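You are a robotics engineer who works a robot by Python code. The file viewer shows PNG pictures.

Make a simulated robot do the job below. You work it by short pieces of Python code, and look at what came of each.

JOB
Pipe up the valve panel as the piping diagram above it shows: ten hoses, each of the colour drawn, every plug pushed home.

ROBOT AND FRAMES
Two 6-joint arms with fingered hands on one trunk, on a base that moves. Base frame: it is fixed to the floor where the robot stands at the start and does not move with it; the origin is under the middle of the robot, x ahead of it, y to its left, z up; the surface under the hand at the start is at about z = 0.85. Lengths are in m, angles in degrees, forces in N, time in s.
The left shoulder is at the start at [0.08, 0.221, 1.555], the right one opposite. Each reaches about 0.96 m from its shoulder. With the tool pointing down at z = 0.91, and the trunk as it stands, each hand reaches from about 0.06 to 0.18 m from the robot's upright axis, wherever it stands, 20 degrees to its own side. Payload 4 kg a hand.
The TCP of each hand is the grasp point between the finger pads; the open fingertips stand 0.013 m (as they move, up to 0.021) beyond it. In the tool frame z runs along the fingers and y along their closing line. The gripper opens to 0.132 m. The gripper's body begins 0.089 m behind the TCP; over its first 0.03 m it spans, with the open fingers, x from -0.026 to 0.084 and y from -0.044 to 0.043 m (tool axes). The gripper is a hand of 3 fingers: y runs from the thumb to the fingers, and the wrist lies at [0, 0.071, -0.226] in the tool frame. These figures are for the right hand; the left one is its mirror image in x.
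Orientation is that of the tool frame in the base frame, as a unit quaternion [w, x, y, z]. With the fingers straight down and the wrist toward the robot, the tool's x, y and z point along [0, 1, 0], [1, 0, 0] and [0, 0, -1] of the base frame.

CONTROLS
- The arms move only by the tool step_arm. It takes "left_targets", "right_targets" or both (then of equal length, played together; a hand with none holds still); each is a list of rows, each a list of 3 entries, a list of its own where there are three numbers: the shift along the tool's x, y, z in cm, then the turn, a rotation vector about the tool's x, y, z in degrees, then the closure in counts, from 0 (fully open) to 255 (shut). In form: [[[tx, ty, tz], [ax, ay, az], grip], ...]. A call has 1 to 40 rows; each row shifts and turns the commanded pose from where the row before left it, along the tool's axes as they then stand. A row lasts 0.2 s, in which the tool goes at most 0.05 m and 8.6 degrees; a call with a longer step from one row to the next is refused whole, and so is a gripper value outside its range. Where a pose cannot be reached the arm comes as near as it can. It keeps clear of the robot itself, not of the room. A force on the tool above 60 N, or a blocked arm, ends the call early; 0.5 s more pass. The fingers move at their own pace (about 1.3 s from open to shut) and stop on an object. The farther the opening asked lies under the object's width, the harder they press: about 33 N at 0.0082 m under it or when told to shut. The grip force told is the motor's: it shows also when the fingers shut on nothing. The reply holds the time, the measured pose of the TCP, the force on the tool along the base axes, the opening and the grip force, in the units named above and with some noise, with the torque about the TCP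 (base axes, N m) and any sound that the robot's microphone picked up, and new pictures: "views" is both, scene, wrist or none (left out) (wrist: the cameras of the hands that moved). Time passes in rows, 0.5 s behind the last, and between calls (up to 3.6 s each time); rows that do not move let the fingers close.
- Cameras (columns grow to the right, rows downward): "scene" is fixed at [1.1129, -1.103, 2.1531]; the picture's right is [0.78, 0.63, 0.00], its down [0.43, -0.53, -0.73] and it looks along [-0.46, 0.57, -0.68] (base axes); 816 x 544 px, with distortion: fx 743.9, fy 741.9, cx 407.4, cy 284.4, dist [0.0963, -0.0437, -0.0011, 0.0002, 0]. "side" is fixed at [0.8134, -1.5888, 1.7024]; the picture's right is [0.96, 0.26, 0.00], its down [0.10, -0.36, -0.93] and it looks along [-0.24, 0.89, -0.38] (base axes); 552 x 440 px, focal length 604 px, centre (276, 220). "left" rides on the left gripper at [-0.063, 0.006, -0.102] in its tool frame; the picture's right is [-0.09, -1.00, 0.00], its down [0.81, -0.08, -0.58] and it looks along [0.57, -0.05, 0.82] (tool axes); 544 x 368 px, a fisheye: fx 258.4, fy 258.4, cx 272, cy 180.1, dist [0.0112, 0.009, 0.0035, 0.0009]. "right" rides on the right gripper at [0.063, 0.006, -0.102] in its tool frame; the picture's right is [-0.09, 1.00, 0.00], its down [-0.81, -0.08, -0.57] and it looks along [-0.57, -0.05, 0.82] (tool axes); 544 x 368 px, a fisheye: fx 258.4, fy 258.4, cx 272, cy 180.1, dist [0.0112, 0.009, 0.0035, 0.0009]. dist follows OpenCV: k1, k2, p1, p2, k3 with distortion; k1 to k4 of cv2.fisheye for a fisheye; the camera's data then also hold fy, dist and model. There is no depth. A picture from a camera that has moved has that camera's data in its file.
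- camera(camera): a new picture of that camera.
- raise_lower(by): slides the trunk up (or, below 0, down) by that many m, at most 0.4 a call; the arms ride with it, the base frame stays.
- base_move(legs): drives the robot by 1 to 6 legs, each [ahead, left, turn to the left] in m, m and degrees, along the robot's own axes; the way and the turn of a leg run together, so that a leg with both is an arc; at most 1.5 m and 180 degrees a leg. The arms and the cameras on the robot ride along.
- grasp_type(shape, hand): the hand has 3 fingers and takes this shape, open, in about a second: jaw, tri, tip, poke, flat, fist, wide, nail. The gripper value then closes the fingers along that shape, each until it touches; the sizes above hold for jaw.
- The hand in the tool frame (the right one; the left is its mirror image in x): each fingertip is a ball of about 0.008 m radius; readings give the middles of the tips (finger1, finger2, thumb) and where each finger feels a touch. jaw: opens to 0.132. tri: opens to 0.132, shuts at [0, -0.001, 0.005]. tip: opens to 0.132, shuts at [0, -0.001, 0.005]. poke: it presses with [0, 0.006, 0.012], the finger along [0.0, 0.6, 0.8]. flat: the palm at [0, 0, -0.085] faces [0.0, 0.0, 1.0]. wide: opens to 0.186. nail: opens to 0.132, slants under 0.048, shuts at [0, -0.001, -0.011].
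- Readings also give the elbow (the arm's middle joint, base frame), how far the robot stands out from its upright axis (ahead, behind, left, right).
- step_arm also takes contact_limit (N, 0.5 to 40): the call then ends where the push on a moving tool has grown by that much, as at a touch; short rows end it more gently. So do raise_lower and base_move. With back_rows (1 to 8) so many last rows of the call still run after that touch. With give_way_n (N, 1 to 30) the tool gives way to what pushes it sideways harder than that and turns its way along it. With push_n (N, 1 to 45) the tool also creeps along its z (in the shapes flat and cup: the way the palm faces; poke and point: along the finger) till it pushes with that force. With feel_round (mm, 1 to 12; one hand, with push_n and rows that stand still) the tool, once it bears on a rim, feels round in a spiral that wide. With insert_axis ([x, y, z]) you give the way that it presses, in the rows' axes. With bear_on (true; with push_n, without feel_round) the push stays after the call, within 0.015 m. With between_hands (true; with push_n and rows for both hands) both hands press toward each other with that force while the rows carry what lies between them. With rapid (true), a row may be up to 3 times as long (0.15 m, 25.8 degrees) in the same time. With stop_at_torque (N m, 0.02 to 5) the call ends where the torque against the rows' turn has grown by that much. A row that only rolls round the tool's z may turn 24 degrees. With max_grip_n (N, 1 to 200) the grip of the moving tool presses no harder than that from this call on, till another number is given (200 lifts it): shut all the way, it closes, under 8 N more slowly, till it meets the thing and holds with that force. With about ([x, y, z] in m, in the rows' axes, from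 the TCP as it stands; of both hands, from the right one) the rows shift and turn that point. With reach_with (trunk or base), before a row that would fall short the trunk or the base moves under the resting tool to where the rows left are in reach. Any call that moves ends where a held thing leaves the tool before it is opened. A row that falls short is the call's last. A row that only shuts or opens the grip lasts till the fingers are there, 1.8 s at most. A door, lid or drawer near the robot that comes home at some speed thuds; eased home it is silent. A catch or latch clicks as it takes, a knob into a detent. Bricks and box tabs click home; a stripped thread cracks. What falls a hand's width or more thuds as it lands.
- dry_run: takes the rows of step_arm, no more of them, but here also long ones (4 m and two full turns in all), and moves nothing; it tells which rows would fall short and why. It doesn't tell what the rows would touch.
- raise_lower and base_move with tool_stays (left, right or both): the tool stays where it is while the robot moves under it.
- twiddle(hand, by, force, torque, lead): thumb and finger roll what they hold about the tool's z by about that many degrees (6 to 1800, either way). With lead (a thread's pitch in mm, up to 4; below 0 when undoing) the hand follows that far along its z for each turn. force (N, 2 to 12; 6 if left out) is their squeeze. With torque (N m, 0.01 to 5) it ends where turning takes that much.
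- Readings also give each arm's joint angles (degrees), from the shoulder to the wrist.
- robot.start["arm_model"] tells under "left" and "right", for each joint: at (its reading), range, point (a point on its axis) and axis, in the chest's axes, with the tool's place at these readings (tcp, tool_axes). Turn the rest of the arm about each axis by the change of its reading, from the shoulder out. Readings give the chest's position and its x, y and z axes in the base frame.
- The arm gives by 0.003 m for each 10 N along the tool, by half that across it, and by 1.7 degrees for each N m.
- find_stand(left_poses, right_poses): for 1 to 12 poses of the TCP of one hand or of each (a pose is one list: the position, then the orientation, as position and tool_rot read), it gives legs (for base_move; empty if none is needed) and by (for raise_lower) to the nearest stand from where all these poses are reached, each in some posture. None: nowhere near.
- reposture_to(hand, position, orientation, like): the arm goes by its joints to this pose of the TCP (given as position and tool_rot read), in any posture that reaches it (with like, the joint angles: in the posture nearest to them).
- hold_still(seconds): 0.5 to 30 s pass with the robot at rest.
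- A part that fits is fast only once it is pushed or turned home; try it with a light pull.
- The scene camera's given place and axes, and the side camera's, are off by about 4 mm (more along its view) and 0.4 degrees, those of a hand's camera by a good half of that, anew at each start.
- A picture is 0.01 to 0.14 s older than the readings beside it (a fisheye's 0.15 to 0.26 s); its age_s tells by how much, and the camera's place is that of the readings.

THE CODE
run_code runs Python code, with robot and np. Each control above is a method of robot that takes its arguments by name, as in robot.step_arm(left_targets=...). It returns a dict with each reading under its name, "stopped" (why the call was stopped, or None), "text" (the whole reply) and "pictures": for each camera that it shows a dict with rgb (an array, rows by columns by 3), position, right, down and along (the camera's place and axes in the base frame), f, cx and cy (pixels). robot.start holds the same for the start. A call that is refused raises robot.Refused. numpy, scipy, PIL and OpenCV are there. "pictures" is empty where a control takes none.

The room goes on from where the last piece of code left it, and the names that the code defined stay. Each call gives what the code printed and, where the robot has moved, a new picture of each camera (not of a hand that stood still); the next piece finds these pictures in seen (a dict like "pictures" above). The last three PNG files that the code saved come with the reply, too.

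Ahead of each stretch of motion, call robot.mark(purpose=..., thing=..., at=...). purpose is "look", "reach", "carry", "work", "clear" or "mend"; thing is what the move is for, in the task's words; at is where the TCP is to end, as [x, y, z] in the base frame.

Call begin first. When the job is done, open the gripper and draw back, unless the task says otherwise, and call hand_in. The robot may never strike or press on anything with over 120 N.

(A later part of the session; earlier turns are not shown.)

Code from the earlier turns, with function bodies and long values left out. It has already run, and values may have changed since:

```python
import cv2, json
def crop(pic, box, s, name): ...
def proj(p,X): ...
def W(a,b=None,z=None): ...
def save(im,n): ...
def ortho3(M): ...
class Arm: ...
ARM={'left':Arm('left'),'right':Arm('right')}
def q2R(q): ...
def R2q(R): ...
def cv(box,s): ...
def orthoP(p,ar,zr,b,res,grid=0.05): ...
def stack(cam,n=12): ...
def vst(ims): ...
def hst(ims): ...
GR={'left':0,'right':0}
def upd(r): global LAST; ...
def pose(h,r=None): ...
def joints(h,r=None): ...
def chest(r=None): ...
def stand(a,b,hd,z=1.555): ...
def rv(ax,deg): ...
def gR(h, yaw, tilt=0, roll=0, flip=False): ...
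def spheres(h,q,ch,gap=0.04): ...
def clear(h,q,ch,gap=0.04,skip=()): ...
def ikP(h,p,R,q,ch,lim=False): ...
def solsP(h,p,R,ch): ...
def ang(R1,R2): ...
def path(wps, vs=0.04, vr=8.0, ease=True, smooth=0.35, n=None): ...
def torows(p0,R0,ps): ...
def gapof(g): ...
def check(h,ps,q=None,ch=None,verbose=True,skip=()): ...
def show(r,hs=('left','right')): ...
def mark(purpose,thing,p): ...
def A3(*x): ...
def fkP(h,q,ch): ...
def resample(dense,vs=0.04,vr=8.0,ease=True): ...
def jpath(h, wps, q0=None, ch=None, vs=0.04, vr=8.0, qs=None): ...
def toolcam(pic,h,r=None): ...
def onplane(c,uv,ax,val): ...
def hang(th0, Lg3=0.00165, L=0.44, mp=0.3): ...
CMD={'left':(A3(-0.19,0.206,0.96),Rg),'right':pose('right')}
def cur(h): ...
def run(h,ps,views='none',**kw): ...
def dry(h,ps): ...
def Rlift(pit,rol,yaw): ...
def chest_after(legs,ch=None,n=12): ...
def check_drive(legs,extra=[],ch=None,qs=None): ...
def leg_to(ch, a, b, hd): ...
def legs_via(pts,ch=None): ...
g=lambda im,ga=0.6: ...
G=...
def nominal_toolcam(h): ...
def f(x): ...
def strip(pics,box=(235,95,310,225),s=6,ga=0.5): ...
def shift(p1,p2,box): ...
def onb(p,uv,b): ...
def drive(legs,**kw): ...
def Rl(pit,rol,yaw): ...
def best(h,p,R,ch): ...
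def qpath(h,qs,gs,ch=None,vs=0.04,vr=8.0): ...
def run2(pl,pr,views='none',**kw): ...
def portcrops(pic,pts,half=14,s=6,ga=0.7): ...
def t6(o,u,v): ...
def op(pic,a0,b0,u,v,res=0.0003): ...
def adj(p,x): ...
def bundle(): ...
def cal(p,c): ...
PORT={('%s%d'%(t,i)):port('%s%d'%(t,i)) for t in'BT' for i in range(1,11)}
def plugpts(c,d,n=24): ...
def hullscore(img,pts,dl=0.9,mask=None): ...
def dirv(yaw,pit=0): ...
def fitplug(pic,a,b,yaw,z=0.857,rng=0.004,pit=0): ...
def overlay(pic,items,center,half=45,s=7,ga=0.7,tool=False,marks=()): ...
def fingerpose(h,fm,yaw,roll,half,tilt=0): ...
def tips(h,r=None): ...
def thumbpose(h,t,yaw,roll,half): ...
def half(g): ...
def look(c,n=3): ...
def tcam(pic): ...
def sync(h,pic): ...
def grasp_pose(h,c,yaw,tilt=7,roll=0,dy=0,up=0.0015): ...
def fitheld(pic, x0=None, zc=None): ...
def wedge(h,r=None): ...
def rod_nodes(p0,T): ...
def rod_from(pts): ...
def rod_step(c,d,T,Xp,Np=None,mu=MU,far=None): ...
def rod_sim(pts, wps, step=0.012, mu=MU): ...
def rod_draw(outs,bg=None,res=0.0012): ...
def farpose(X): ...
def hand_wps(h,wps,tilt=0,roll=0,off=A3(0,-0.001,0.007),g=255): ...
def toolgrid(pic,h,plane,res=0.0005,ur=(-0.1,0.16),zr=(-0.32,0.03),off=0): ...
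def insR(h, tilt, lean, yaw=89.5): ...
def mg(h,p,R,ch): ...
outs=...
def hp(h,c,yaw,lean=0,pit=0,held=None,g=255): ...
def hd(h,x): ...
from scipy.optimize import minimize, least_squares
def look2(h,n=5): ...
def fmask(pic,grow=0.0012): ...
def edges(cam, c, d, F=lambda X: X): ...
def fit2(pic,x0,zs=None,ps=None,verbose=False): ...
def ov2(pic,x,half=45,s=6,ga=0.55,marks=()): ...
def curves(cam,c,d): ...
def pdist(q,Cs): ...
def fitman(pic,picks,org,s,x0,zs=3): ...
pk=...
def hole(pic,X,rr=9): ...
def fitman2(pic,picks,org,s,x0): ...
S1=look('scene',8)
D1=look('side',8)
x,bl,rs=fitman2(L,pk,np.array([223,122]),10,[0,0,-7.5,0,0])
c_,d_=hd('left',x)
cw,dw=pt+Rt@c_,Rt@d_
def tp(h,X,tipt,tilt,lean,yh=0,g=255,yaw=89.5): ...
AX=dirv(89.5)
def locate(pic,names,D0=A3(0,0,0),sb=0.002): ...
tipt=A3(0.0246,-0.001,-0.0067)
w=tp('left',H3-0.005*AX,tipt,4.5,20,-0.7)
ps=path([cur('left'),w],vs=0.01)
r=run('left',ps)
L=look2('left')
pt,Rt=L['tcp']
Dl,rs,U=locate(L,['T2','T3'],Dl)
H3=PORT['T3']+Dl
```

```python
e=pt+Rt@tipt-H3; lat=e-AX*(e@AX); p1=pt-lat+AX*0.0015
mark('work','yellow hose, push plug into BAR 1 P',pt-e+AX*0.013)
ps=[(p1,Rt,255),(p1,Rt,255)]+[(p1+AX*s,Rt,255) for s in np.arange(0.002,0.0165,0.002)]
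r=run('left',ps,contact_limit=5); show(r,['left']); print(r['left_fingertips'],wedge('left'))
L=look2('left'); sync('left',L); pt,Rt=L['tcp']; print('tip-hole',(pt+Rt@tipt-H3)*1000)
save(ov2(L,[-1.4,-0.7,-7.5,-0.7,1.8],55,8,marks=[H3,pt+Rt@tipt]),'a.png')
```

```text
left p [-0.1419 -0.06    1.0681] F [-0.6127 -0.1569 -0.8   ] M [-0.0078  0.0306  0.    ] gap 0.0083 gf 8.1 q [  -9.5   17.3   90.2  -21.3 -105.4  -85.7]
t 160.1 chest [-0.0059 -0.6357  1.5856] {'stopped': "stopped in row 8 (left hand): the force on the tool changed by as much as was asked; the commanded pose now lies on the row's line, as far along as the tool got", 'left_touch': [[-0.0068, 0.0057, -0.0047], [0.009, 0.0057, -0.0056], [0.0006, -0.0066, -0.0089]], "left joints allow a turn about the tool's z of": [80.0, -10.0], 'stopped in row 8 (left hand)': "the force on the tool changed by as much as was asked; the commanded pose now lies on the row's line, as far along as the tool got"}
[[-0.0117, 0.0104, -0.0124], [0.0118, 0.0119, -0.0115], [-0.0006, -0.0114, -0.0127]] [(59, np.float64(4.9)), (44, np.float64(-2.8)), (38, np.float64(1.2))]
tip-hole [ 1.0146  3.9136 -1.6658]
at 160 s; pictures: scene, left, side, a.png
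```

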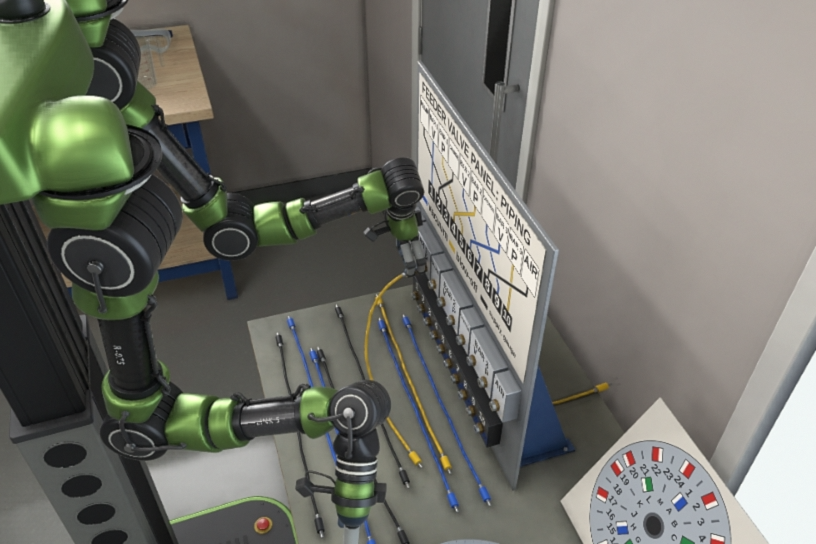

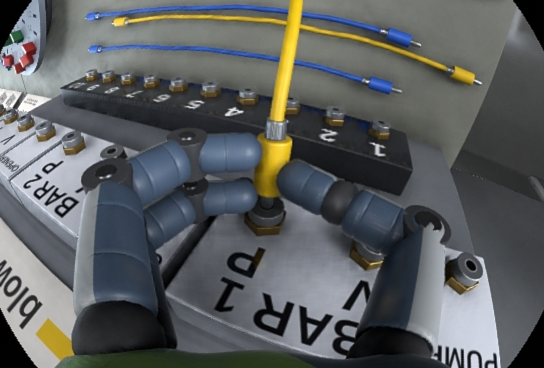

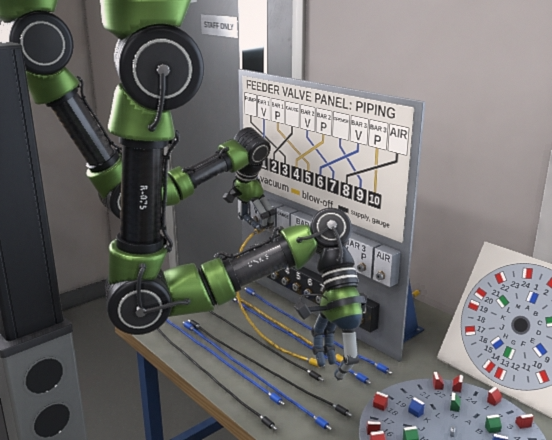

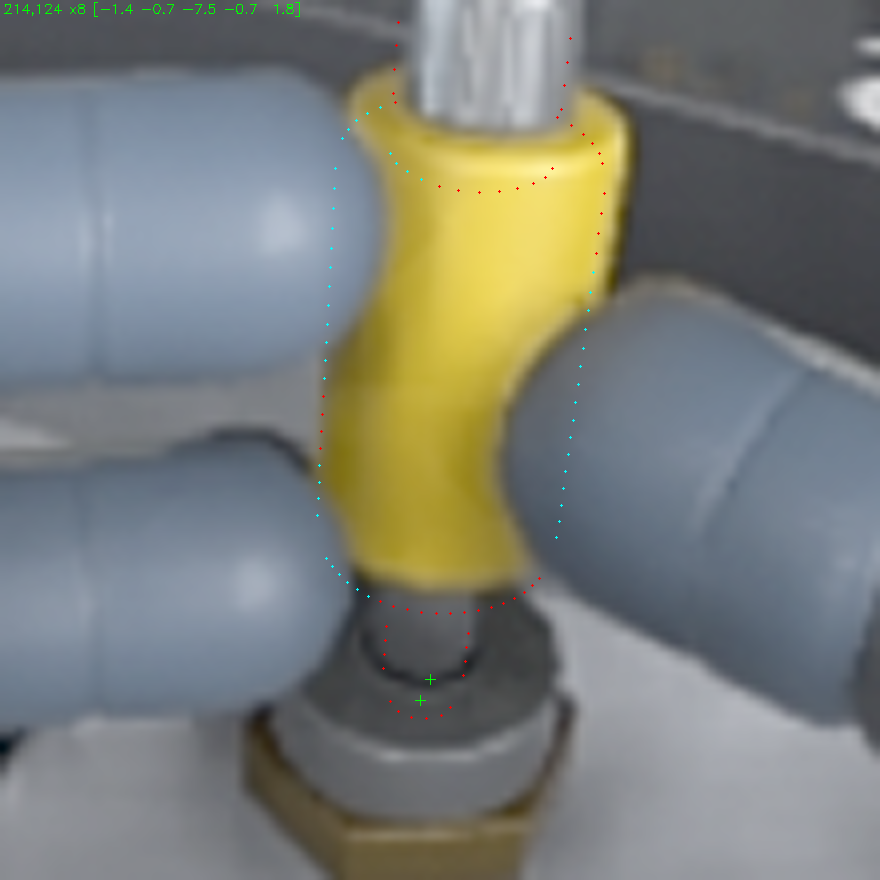

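```python
pk=dict(side=[(322,400),(320,440),(629,150),(622,220),(612,280)],front=[(365,578),(400,589),(450,592),(500,585),(525,570)],ferb=[(430,118),(470,130),(520,132),(560,122)],rim=[(440,158),(490,168),(540,170),(590,158)],pin=[(374,640),(470,640)])
Dl2,rs,U=locate(L,['T1','B1','B2','B4','B5'],Dl); print(Dl2*1000,rs)
Hc=onb(L,(np.array([424,650])+.5)/8-.5+[214,124],H3[1]); print('hole by eye',(Hc-H3)*1000)
for z in(-8,-6,-4,-2):
    x,bl,rs=fitman2(L,pk,np.array([214,124]),8,[0,0,z,0,0]); c_,d_=hd('left',x); print(x,round(bl,2),np.round(np.sqrt((rs**2).mean()),2),'tip-hole',(pt+Rt@(c_+0.026*d_)-Hc)*1000,Rt@d_)
S1=look('scene',8); D1=look('side',8)
x,bl,rs=fitman2(L,pk,np.array([214,124]),8,[0,0,-5,0,0]); c_,d_=hd('left',x); cw,dw=pt+Rt@c_,Rt@d_
save(hst([overlay(P_,[(cw,dw)],cw,hf,sc_,marks=[PORT[k] for k in('T2','T3','T4')]) for P_,hf,sc_ in((S1,26,11),(D1,22,13))]),'a.png')
th=np.linspace(0,2*np.pi,24); ring=[Hc+0.00775*A3(np.cos(t),0,np.sin(t)) for t in th]
save(ov2(L,x,55,8,marks=[Hc]+ring),'b.png')
```

```text
[ 1.259  -1.5726  3.1589] [-0.7  0.4  0.7 -0.1  0.3 -0.3  0.1 -0.4 -0.1 -0.2]
hole by eye [ 1.2092  0.     -2.1667]
[-4.2428 -1.0518 -8.      0.9509 -0.9584] 1.2 0.53 tip-hole [-0.3987  0.9347  2.0374] [-0.0004  0.9952  0.098 ]
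[-2.9928 -1.1765 -6.      1.0572 -2.1373] 1.65 0.57 tip-hole [0.0151 2.2778 0.7327] [-0.0057  0.993   0.1178]
[-1.7371 -1.2958 -4.      1.1585 -3.3467] 2.08 0.64 tip-hole [ 0.4271  3.6137 -0.559 ] [-0.0112  0.9904  0.1381]
[-0.4713 -1.4126 -2.      1.2514 -4.5892] 2.49 0.71 tip-hole [ 0.8326  4.9458 -1.838 ] [-0.017   0.9872  0.1588]
at 160 s; pictures: a.png, b.png
```

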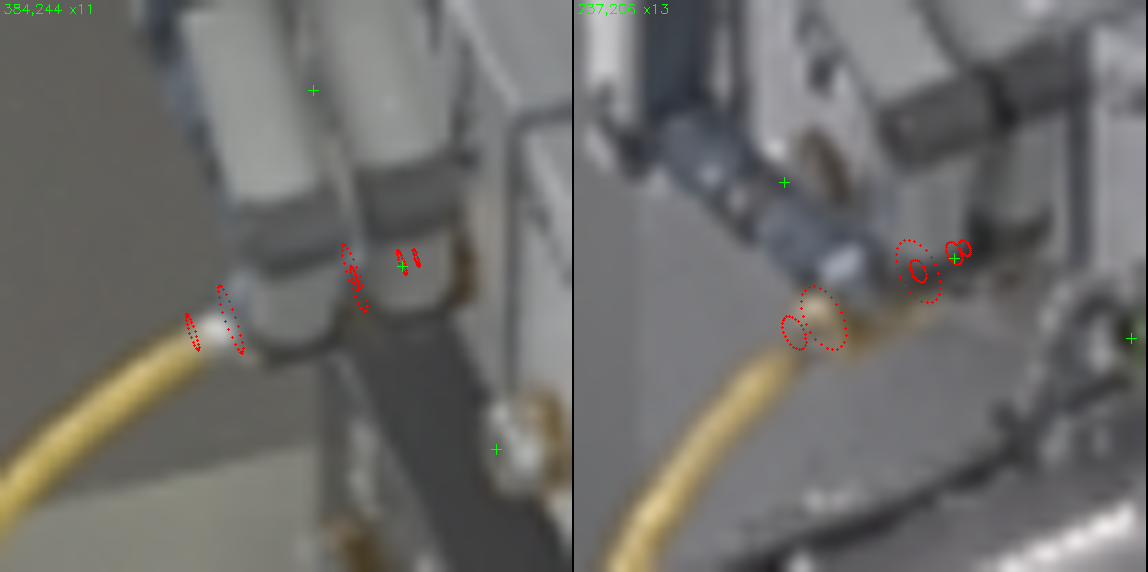

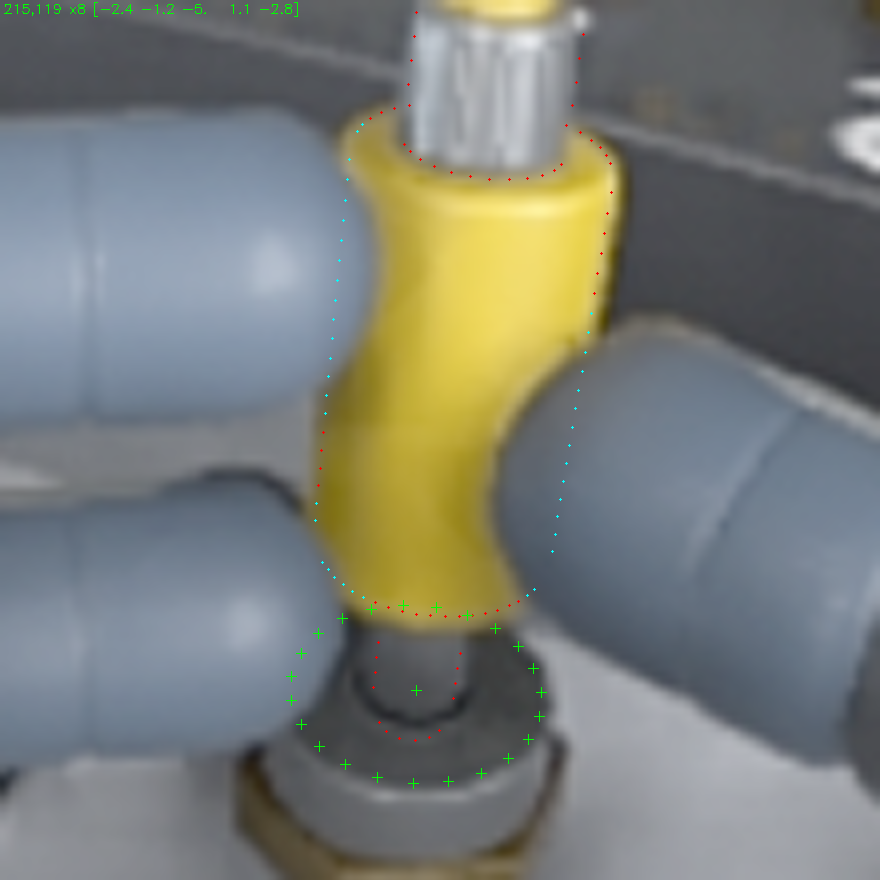

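```python
Rr_=rv(A3(1,0,0),-3.0); pA=Hc+Rr_@(pt-Hc)+A3(0,0,0.0013); RA=Rr_@Rt
print('tilt now',np.degrees(np.arcsin(Rt[1,2])),'->',np.degrees(np.arcsin(RA[1,2])))
ps=[(pA,RA,255),(pA,RA,255)]+[(pA+AX*s,RA,255) for s in(0.001,0.002,0.003,0.004,0.0045)]+[(pA+AX*0.0045,RA,255)]*2
o=check('left',ps,skip=('topports','topblk'))
r=run('left',ps,contact_limit=12,max_grip_n=14); show(r,['left']); print(r['left_fingertips'],wedge('left'))
L=look2('left'); pt,Rt=L['tcp']
save(ov2(L,x,55,8),'a.png')
```

```text
tilt now 4.336066727335967 -> 1.5156497688509356
left n 9 ikerr 0.0000 margin 7.5@0 [  -9.   20.   87.  -21. -107.  -87.] maxstep 3 clear 0.010 wrist-panel@6 end [  -9.   20.   86.  -21. -107.  -86.]
left p [-0.1429 -0.0571  1.0701] F [-0.1868 -4.879  -0.1   ] M [ 0.0301 -0.0282  0.    ] gap 0.0032 gf 14.2 q [  -9.2   19.9   86.8  -21.  -107.7  -87. ]
t 162.5 chest [-0.0059 -0.6364  1.5856] {'stopped': None, 'left_mean force': [-2.69, -3.24, 0.73], 'left_touch': [None, [0.0088, 0.0069, -0.0038], [0.0046, -0.0069, -0.0024]], 'right_mean force': [-0.08, -0.4, 0.11], "left joints allow a turn about the tool's z of": [90.0, -10.0]}
[[-0.0123, 0.0042, -0.0141], [0.0118, 0.0108, -0.0096], [0.0001, -0.0102, -0.0135]] [None, (56, np.float64(-3.0)), (73, np.float64(4.5))]
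at 163 s; pictures: scene, left, side, a.png
```

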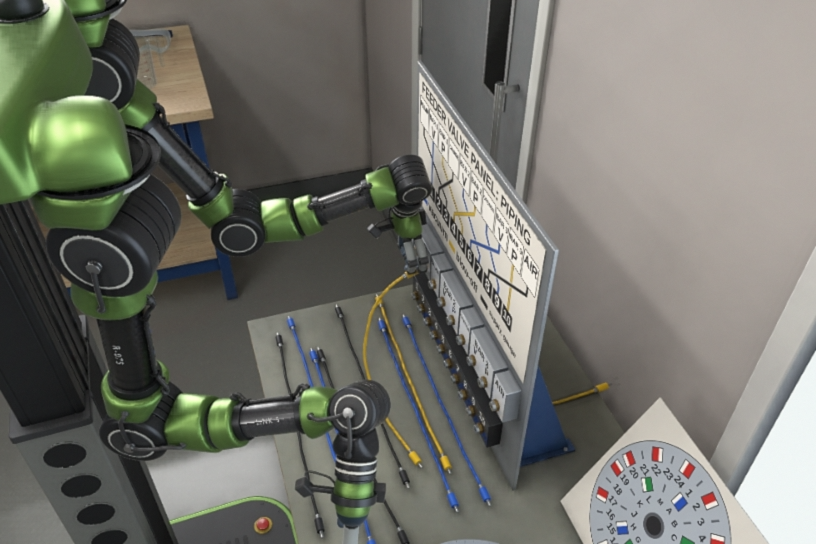

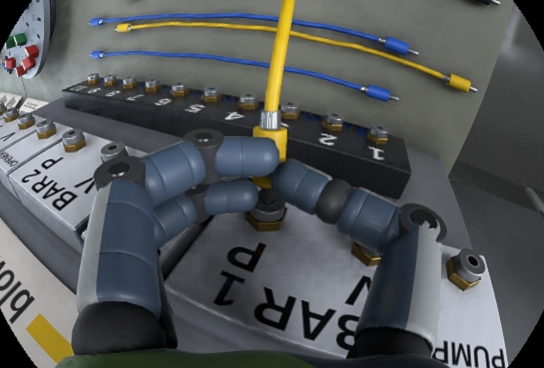

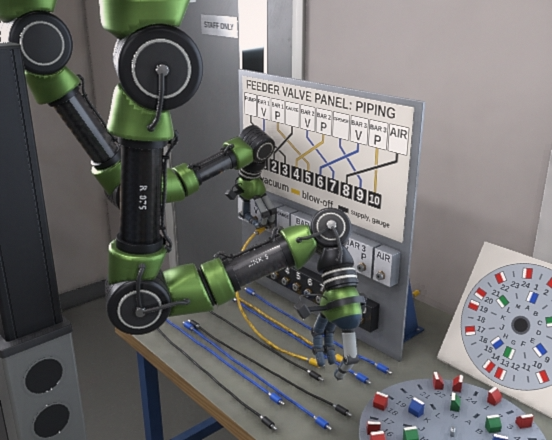

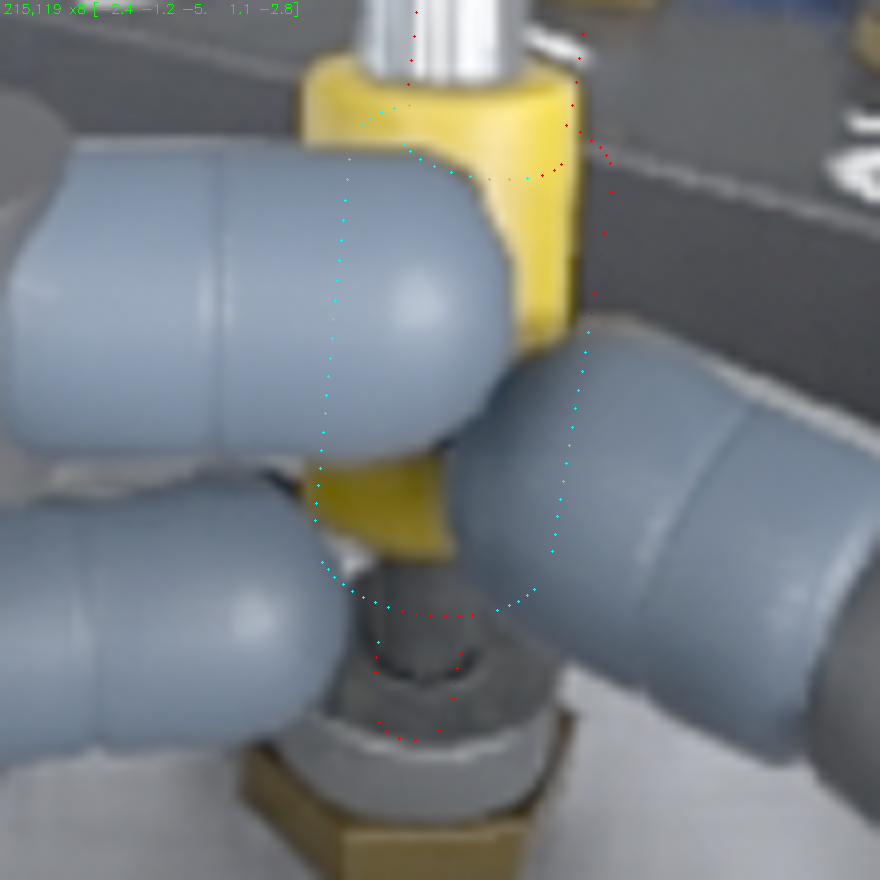

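```python
S1=look('scene',8); D1=look('side',8); Rr=look2('right')
def ymask(pic,col='y'):
    im=pic['rgb'].astype(float); r_,g_,b_=im[...,0],im[...,1],im[...,2]
    if col=='y': return np.clip((np.minimum(r_,g_*1.15)-b_-25)/40,0,1)*(r_>g_*1.02)
    if col=='b': return np.clip((b_-r_-30)/50,0,1)
save(hst([cv2.resize(G(S1['rgb'][230:500,320:520],0.8),None,fx=3.5,fy=3.5,interpolation=cv2.INTER_CUBIC),cv2.resize(G(D1['rgb'][190:400,190:360],0.8),None,fx=4.5,fy=4.5,interpolation=cv2.INTER_CUBIC)]),'a.png')
```

```text
at 163 s; pictures: a.png
```

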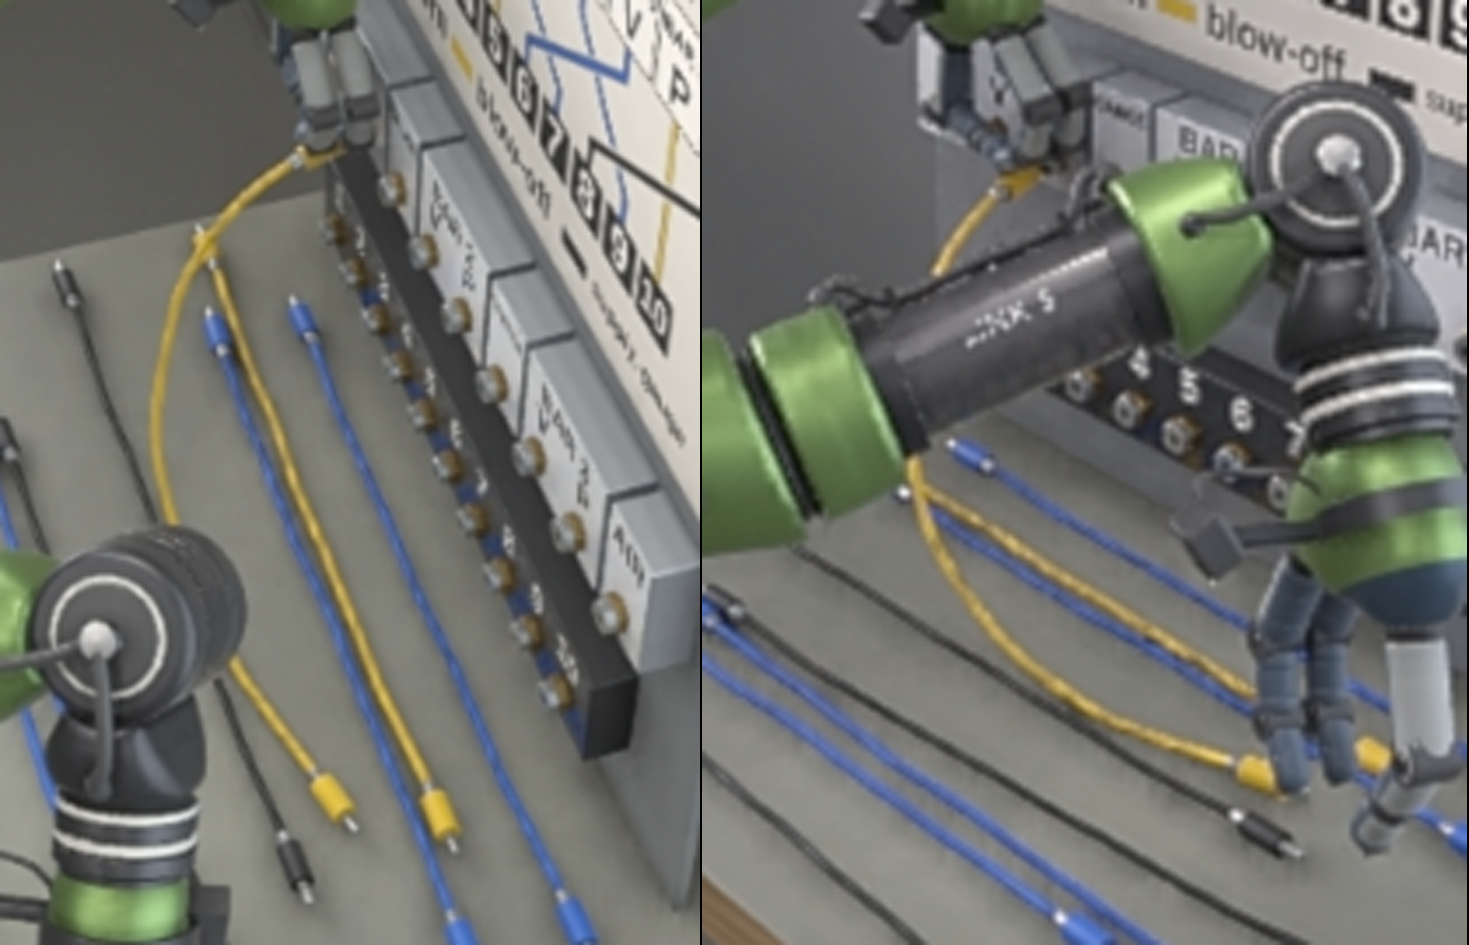

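```python
from scipy.interpolate import CubicSpline
sp=[(np.array(q)+.5)/3.5-.5+[320,230] for q in[(298,161),(262,183),(228,213),(190,268),(168,335),(157,410),(158,470),(170,520),(235,662),(275,725),(315,778)]]
dp=[(np.array(q)-[702,0]+.5)/4.5-.5+[190,190] for q in[(1000,194),(975,215),(950,245),(938,272),(914,470),(925,515),(955,580),(1000,640),(1070,700),(1150,738),(1235,764)]]
ym=ymask(L); lp=[]
for y in(105,90,70,50,30,8):
    xs=np.arange(255,310); w=ym[y,255:310]*(np.abs(xs-(270+(110-y)*0.17))<11); lp.append(A3((w*xs).sum()/w.sum(),y,0)[:2])
print(lp)
X0=outs[-1]; X0=np.vstack([X0[0]+(X0[1]-X0[0])*0.3,X0[1:-1]]); s0=np.r_[0,np.cumsum(np.linalg.norm(np.diff(X0,axis=0),axis=1))]; kn=np.linspace(0,s0[-1],8); C0=np.array([np.interp(kn,s0,X0[:,k]) for k in range(3)]).T
def fr(v):
    P=CubicSpline(kn,v.reshape(-1,3))(np.linspace(-0.01,kn[-1]+0.02,120)); out=[]
    for pic,pp,w in((S1,sp,1),(D1,dp,1),(L,lp,0.3)):
        Q=P if pic is not L else P[:50]; uv=[proj(pic,W(Q))]; out+=[w*pdist(q,uv) for q in pp]
    return np.r_[out,(v-C0.ravel())/0.03,np.diff(v.reshape(-1,3)-C0,2,axis=0).ravel()/0.01]
o=least_squares(fr,C0.ravel(),x_scale=0.01); print(np.round(o.fun[:28],1))
TP=CubicSpline(kn,o.x.reshape(-1,3))(np.linspace(0,kn[-1],200)); sT=np.r_[0,np.cumsum(np.linalg.norm(np.diff(TP,axis=0),axis=1))]
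for s in(0,0.03,0.05,0.07,0.09,0.11,0.14,0.2,0.3,0.4):
    i=np.searchsorted(sT,s); d=TP[i]-TP[i+1]; print(s,TP[i],d/np.linalg.norm(d))
```

```text
[array([271.3609, 105.    ]), array([272.9744,  90.    ]), array([275.6644,  70.    ]), array([279.5123,  50.    ]), array([282.8597,  30.    ]), array([287.0867,   8.    ])]
[ 0.2 -0.4 -0.3  0.2 -0.3 -0.1  0.4  0.  -0.3  0.   0.1  0.   0.1  0.4  0.   0.2  0.  -0.2 -0.1  0.4 -0.1 -0.1  0.2 -0.  -0.2 -0.  -0.   0.1]
0 [-0.1381 -0.0583  1.069 ] [0.0122 0.9993 0.0364]
0.03 [-0.1376 -0.089   1.0638] [-0.054   0.9437  0.3264]
0.05 [-0.1362 -0.1066  1.056 ] [-0.1037  0.8631  0.4942]
0.07 [-0.1334 -0.124   1.044 ] [-0.1599  0.7535  0.6377]
0.09 [-0.13   -0.1375  1.0311] [-0.2091  0.6567  0.7246]
0.11 [-0.125  -0.1506  1.015 ] [-0.2655  0.5603  0.7846]
0.14 [-0.1164 -0.1652  0.9921] [-0.3483  0.4587  0.8175]
0.2 [-0.0899 -0.1871  0.9435] [-0.5513  0.2705  0.7893]
0.3 [-0.0179 -0.1965  0.8766] [-0.8653 -0.0832  0.4943]
0.4 [ 0.0765 -0.1815  0.8504] [-0.9813 -0.1892  0.0354]
at 163 s; pictures: none, as the robot has not moved
```

```python
def Rfrom(h,d,zw):
    x=d/np.linalg.norm(d)*(1 if h=='left' else -1); z=zw-x*(zw@x); z/=np.linalg.norm(z); return np.array([x,np.cross(z,x),z]).T
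def armgap(ql,qr,ch=None,gl=0.03,gr=0.03):
    ch=ch or chest(); A,Na=spheres('left',ql,ch,gl); B,Nb=spheres('right',qr,ch,gr)
    d=np.linalg.norm(A[:,None,:3]-B[None,:,:3],axis=2)-A[:,None,3]-B[None,:,3]; i,j=np.unravel_index(d.argmin(),d.shape); return round(d[i,j],3),Na[i],Nb[j]
i=np.searchsorted(sT,0.10); Pc=TP[i]+A3(-0.003,0,0); dc=TP[i-3]-TP[i+3]; dc/=np.linalg.norm(dc); print(Pc,dc)
nn=np.cross(dc,A3(1,0,0)); nn/=np.linalg.norm(nn); print(nn)
for a_ in(0,15,30,45):
    R=Rfrom('right',dc,A3(-1,0,0)*np.cos(np.radians(a_))+nn*np.sin(np.radians(a_))); p=Pc-R@A3(0,0,0.005)
    S_=solsP('right',p,R,chest())
    for q in S_: print(a_,np.round(q),int(ARM['right'].margin(q)),clear('right',q,chest()),armgap(joints('left'),q))
```

```text
[-0.1309 -0.1435  1.0241] [-0.2309  0.6177  0.7517]
[ 0.      0.7726 -0.6349]
0 [ -16.    7.   71. -124.   47.   42.] 39 (np.float64(0.043014866486063466), 'hand', 'topports') (np.float64(0.06), 'tip', 'finger')
0 [ -16.    7.   71.   56.  -47. -138.] 33 (np.float64(0.04301528513084675), 'hand', 'topports') (np.float64(0.06), 'tip', 'finger')
15 [ -22.   -0.   85.   28.  -39. -111.] 61 (np.float64(0.06296675355883273), 'hand', 'topports') (np.float64(0.06), 'tip', 'finger')
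15 [ -22.   -0.   85. -152.   39.   69.] 11 (np.float64(0.06296659672232253), 'hand', 'topports') (np.float64(0.06), 'tip', 'finger')
30 [-31.  -4.  93.  -7. -41. -77.] 53 (np.float64(0.08285632830000858), 'finger', 'topports') (np.float64(0.06), 'tip', 'finger')
30 [-31.  -4.  93. 173.  41. 103.] -8 (np.float64(0.08285576273716355), 'finger', 'topports') (np.float64(0.06), 'tip', 'finger')
45 [-41.  -4.  95. -34. -53. -52.] 51 (np.float64(0.08637863834689971), 'finger', 'topports') (np.float64(0.06), 'fore', 'wrist')
45 [-41.  -4.  95. 146.  53. 128.] 18 (np.float64(0.08638005713021167), 'finger', 'topports') (np.float64(0.06), 'fore', 'wrist')
at 163 s; pictures: none, as the robot has not moved
```

```python
a_=20; Rg=Rfrom('right',dc,A3(-1,0,0)*np.cos(np.radians(a_))+nn*np.sin(np.radians(a_))); pg=Pc-Rg@A3(0,0,0.005)
pre=pg-Rg[:,2]*0.04; q1=best('right',pre-Rg[:,2]*0.06,Rg,chest()); q2=best('right',pre,Rg,chest()); print(q1,q2)
ps=qpath('right',[q1,q2],[195,195]); o=check('right',ps); print(min(armgap(joints('left'),q) for q in o['Q'])); print(np.round([p[0] for p in ps[::2]],3))
if o['clear']>0.02 and o['margin']>3:
    mark('mend','yellow hose, hold the tube for a new grip',pre)
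    r=run('right',ps); show(r); print(r['left_fingertips'],wedge('left'))
    Rr=look2('right'); sync('right',Rr)
    im=G(Rr['rgb'],0.8).copy()
    for X in TP[::4]:
        uv=proj(Rr,W(X)); cv2.circle(im,(int(uv[0]),int(uv[1])),1,(255,0,0),-1)
    save(cv2.resize(im,None,fx=2,fy=2,interpolation=cv2.INTER_CUBIC),'a.png')
```

```text
[ -11.3588   -8.9829  102.0287   26.9798  -49.4237 -114.2606] [ -19.987    -5.1634   94.3954   20.6367  -42.4403 -105.4139]
right n 17 ikerr 0.0000 margin 12.5@0 [  25.  -14.  122.  -40. -102. -112.] maxstep 6 clear 0.064 tip-dial@2 end [ -20.   -5.   94.   21.  -42. -105.]
(np.float64(0.066), 'tip', 'tip')
[[ 0.387 -0.341  1.057]
 [ 0.351 -0.301  1.047]
 [ 0.299 -0.257  1.043]
 [ 0.237 -0.218  1.048]
 [ 0.168 -0.187  1.059]
 [ 0.095 -0.166  1.072]
 [ 0.019 -0.156  1.075]
 [-0.056 -0.156  1.058]
 [-0.09  -0.15   1.042]]
left p [-0.1429 -0.0571  1.0704] F [-0.579  -3.3473  0.8   ] M [ 0.039   0.0133 -0.01  ] gap 0.0008 gf 14.0 q [  -9.2   19.8   87.   -21.  -107.7  -87. ]
right p [-0.0899 -0.1477  1.0414] F [-0.3175 -0.7995 -0.2   ] M [-0.0006 -0.0361  0.    ] gap 0.0305 gf 0.1 q [ -20.2   -5.6   95.1   20.2  -42.3 -104.9]
t 166.5 chest [-0.0064 -0.6352  1.5838] {'stopped': None, 'left_touch': [None, [0.0077, 0.0071, -0.0036], [0.0043, -0.0074, -0.0028]], "right joints allow a turn about the tool's z of": [310.0, -30.0]}
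[[-0.0114, 0.0023, -0.0135], [0.0118, 0.0108, -0.0096], [-0.0002, -0.0106, -0.0119]] [None, (58, np.float64(-4.1)), (71, np.float64(4.5))]
at 166 s; pictures: scene, right, side, a.png
```

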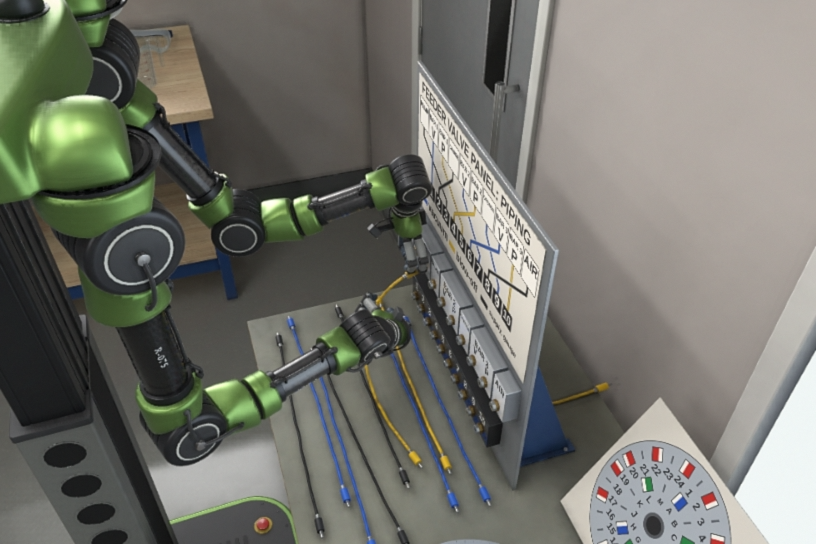

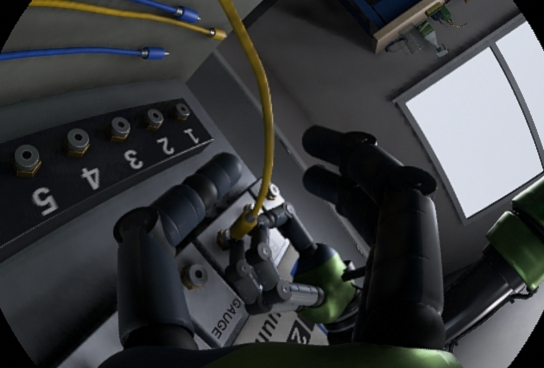

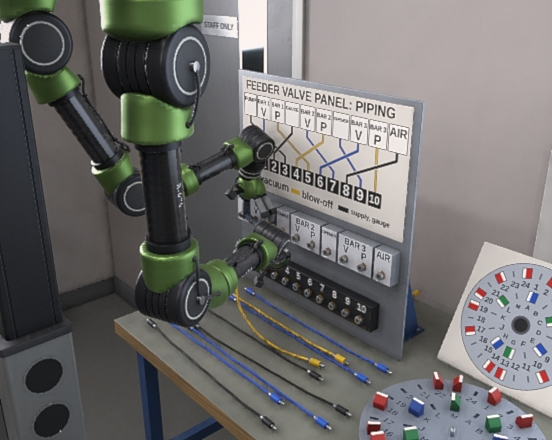

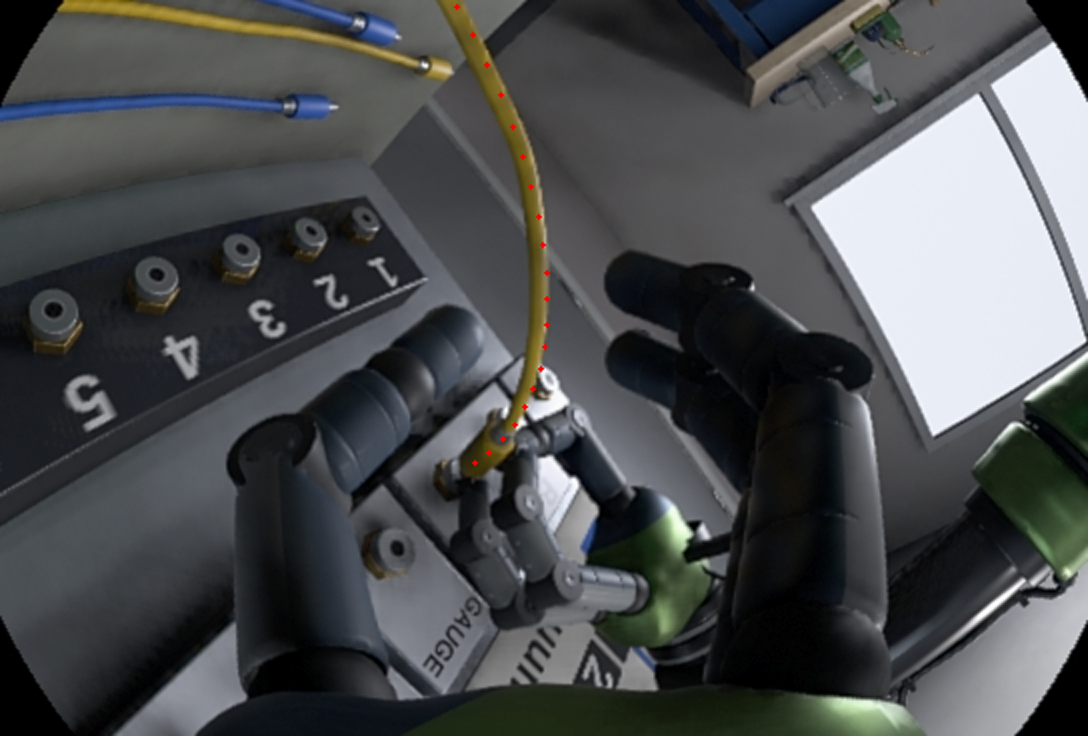

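```python
crop(G(Rr['rgb'],0.5),(205,190,295,270),11,'a.png')
rp=[(np.array(q)+.5)/2-.5 for q in[(457,5),(487,65),(514,125),(531,187),(537,245),(539,300),(535,350),(524,395),(512,420)]]
def fr2(v):
    P=CubicSpline(kn,v.reshape(-1,3))(np.linspace(-0.01,kn[-1]+0.02,120)); out=[]
    for pic,pp,w,n in((S1,sp,.6,120),(D1,dp,.6,120),(L,lp,0.3,50),(Rr,rp,1,75)):
        uv=[proj(pic,W(P[:n]))]; out+=[w*pdist(q,uv) for q in pp]
    return np.r_[out,(v-C0.ravel())/0.03,np.diff(v.reshape(-1,3)-C0,2,axis=0).ravel()/0.01]
o2=least_squares(fr2,CubicSpline(np.linspace(0,kn[-1],200),TP)(kn).ravel(),x_scale=0.01); print(np.round(o2.fun[:37],1))
TP=CubicSpline(kn,o2.x.reshape(-1,3))(np.linspace(0,kn[-1],200)); pt,Rt=Rr['tcp']; Tt=(TP-pt)@Rt
for xx in(-0.012,0,0.012): print(Tt[np.abs(Tt[:100,0]-xx).argmin()]*1000)
```

```text
[ 0.3  0.5  0.6  0.3 -0.3  0.1  0.4  0.  -0.3 -0.   0.1  0.3  0.6  0.9  0.5  0.1  0.1 -0.2 -0.   0.3  0.  -0.1  0.1 -0.1 -0.2 -0.1 -0.2 -0.1  0.3 -0.8  0.5
  0.7 -0.6 -0.5 -0.1  0.2 -0.3]
[-13.106   -3.1237  43.2063]
[-0.6418 -1.9649 43.3499]
[11.7802 -1.6758 43.3928]
at 166 s; pictures: a.png
```

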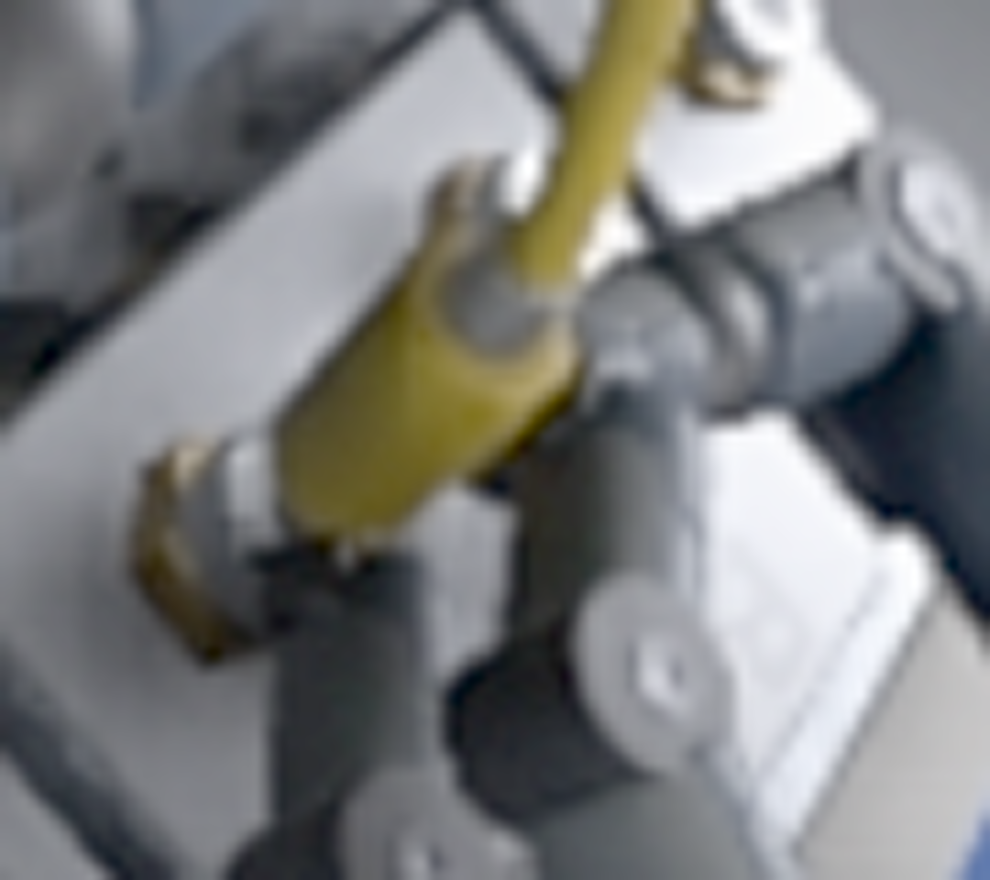

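```python
pg=pt+Rt@A3(0,-0.0015,0.0395)
mark('mend','yellow hose, hold the tube for a new grip',pg)
ps=path([(pt,Rt,195),(pg,Rt,215)],vs=0.015)
r=run('right',ps,max_grip_n=6)
r=upd(robot.step_arm(right_targets=[[[0,0,0],[0,0,0],255]]*3,max_grip_n=6)); GR['right']=255
show(r); print(r['right_fingertips'],wedge('right'),r['left_fingertips'],wedge('left'))
```

```text
left p [-0.1429 -0.0571  1.0704] F [ 0.2391 -4.2477  0.1   ] M [ 0.045   0.0409 -0.03  ] gap 0.0008 gf 14.1 q [  -9.2   19.8   87.   -21.  -107.7  -87. ]
right p [-0.1253 -0.142   1.0259] F [0.3119 0.439  0.2   ] M [-0.0024  0.0222  0.02  ] gap 0.0 gf 6.4 q [-25.2  -2.2  88.9  15.8 -38.1 -98.9]
t 169.5 chest [-0.0064 -0.6352  1.5838] {'stopped': None, 'left_mean force': [-1.96, -3.33, 0.74], 'left_touch': [None, [0.0083, 0.0069, -0.0035], [0.0038, -0.0073, -0.0038]], 'right_mean force': [0.22, -0.12, -0.04], "right joints allow a turn about the tool's z of": [310.0, -20.0]}
[[0.0117, 0.0065, 0.0068], [-0.012, 0.0065, 0.0061], [0.0001, -0.0123, 0.0054]] [None, None, None] [[-0.0114, 0.0023, -0.0135], [0.0118, 0.0108, -0.0096], [-0.0002, -0.0106, -0.0119]] [None, (57, np.float64(-3.5)), (68, np.float64(4.0))]
at 170 s; pictures: scene, right, side
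```

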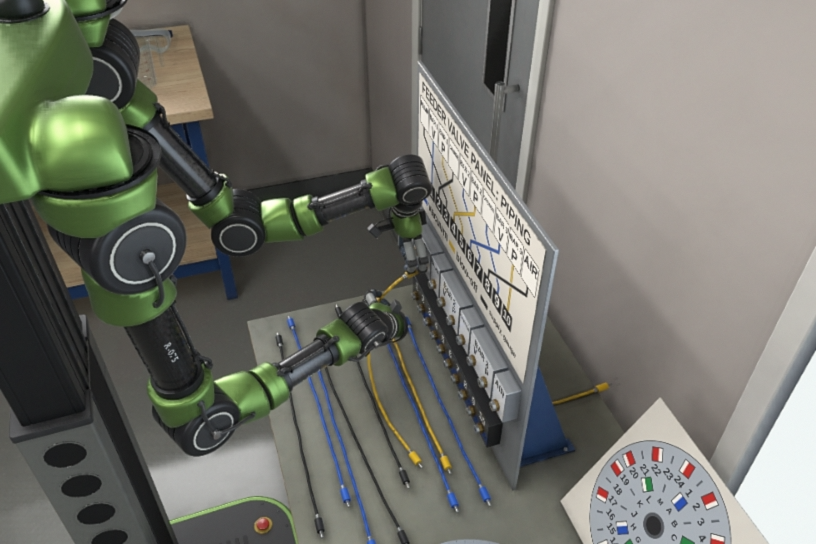

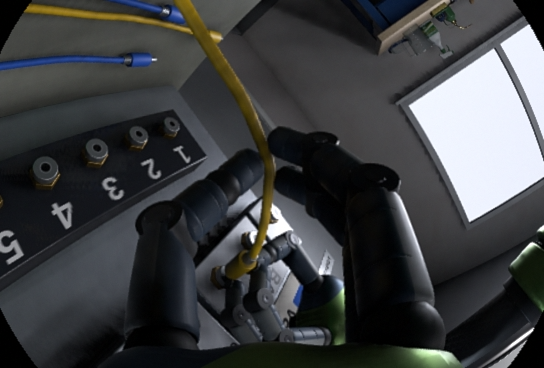

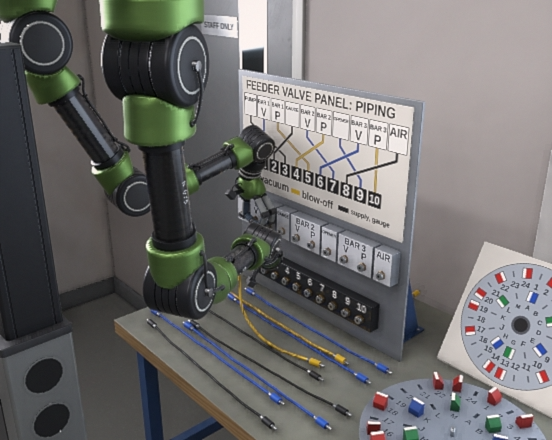

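```python
Rr=look2('right',8); sync('right',Rr); Lq=look2('left',4)
crop(G(Rr['rgb'],0.45),(200,90,350,290),5,'a.png')
save(cv2.resize(G(Lq['rgb'],0.7),None,fx=2,fy=2,interpolation=cv2.INTER_CUBIC),'b.png')
```

```text
at 170 s; pictures: a.png, b.png
```

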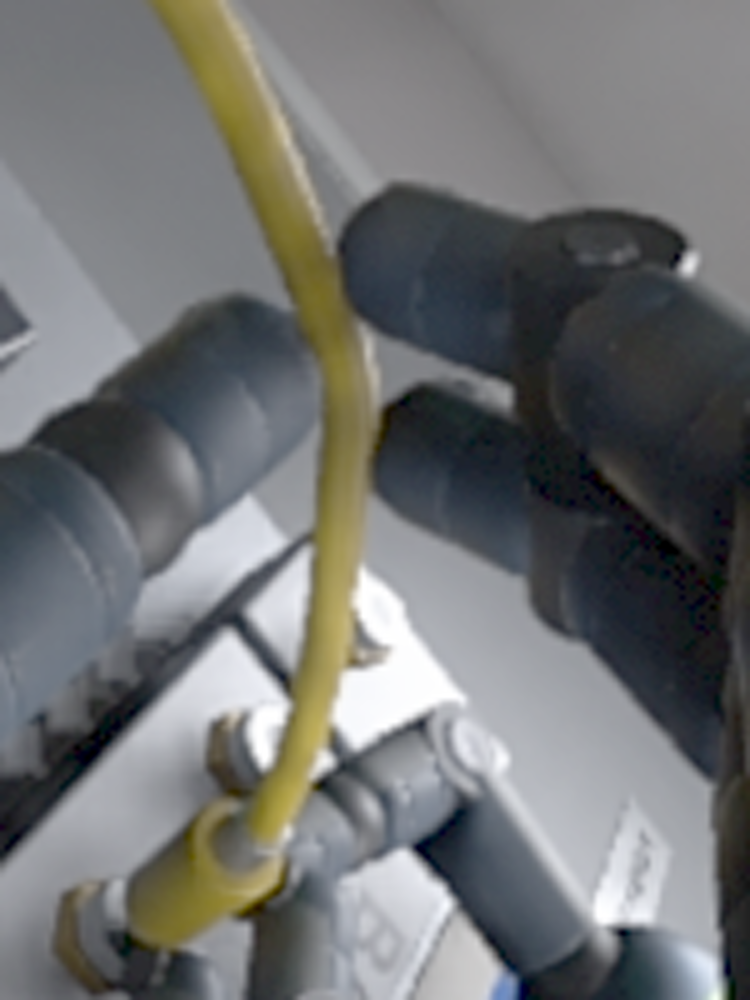

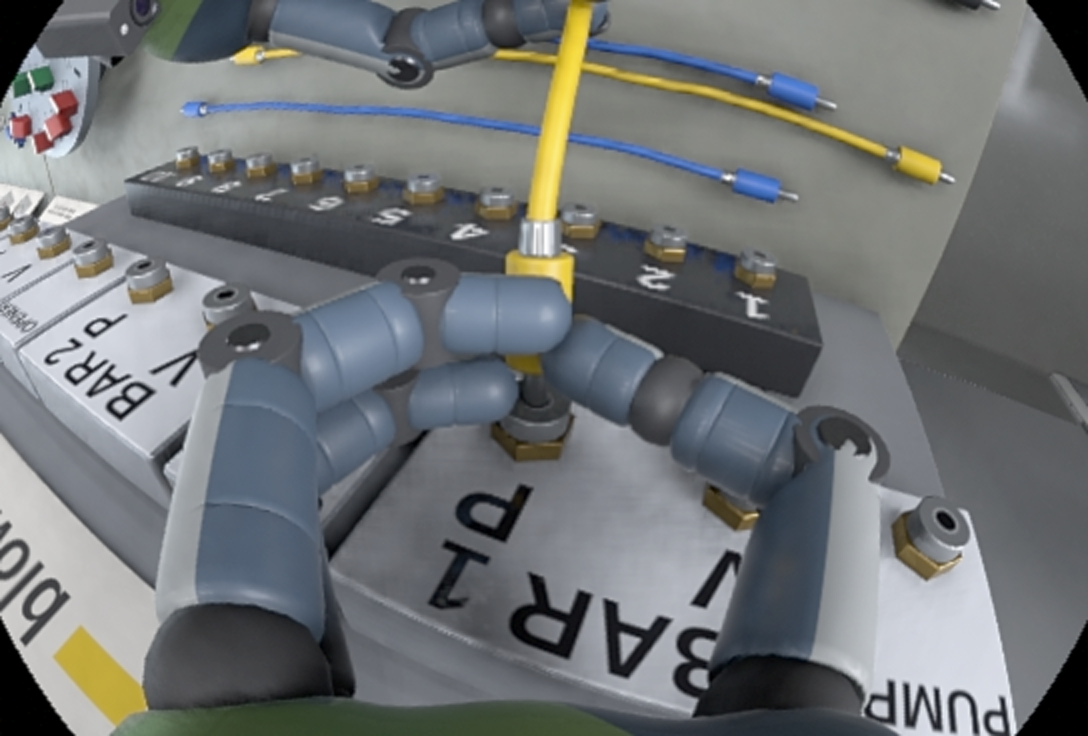

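```python
r=upd(robot.step_arm(right_targets=[[[0,0,-0.15],[0,0,0],255]]*2+[[[0,0,0],[0,0,0],255]]*2,max_grip_n=25)); CMD['right']=(CMD['right'][0]-CMD['right'][1][:,2]*0.003,CMD['right'][1])
show(r,['right']); print(r['right_fingertips'],wedge('right'))
Rr=look2('right',6); crop(G(Rr['rgb'],0.45),(200,90,350,290),5,'a.png')
```

```text
right p [-0.1228 -0.1425  1.0266] F [-0.1681 -0.1083 -0.6   ] M [ 0.0108 -0.0168  0.02  ] gap 0.0 gf 24.7 q [-24.9  -2.4  89.3  16.1 -38.4 -99.3]
t 170.6 chest [-0.0063 -0.6353  1.5838] {'stopped': None, 'left_mean force': [-2.02, -2.84, 0.22], 'left_touch': [None, [0.0078, 0.0067, -0.0042], [0.0031, -0.0072, -0.0034]], 'right_mean force': [-0.51, -0.45, 0.27], "right joints allow a turn about the tool's z of": [310.0, -20.0]}
[[0.0117, 0.0054, 0.0058], [-0.012, 0.0065, 0.0061], [-0.0005, -0.0102, 0.0053]] [None, None, None]
at 171 s; pictures: scene, side, a.png
```

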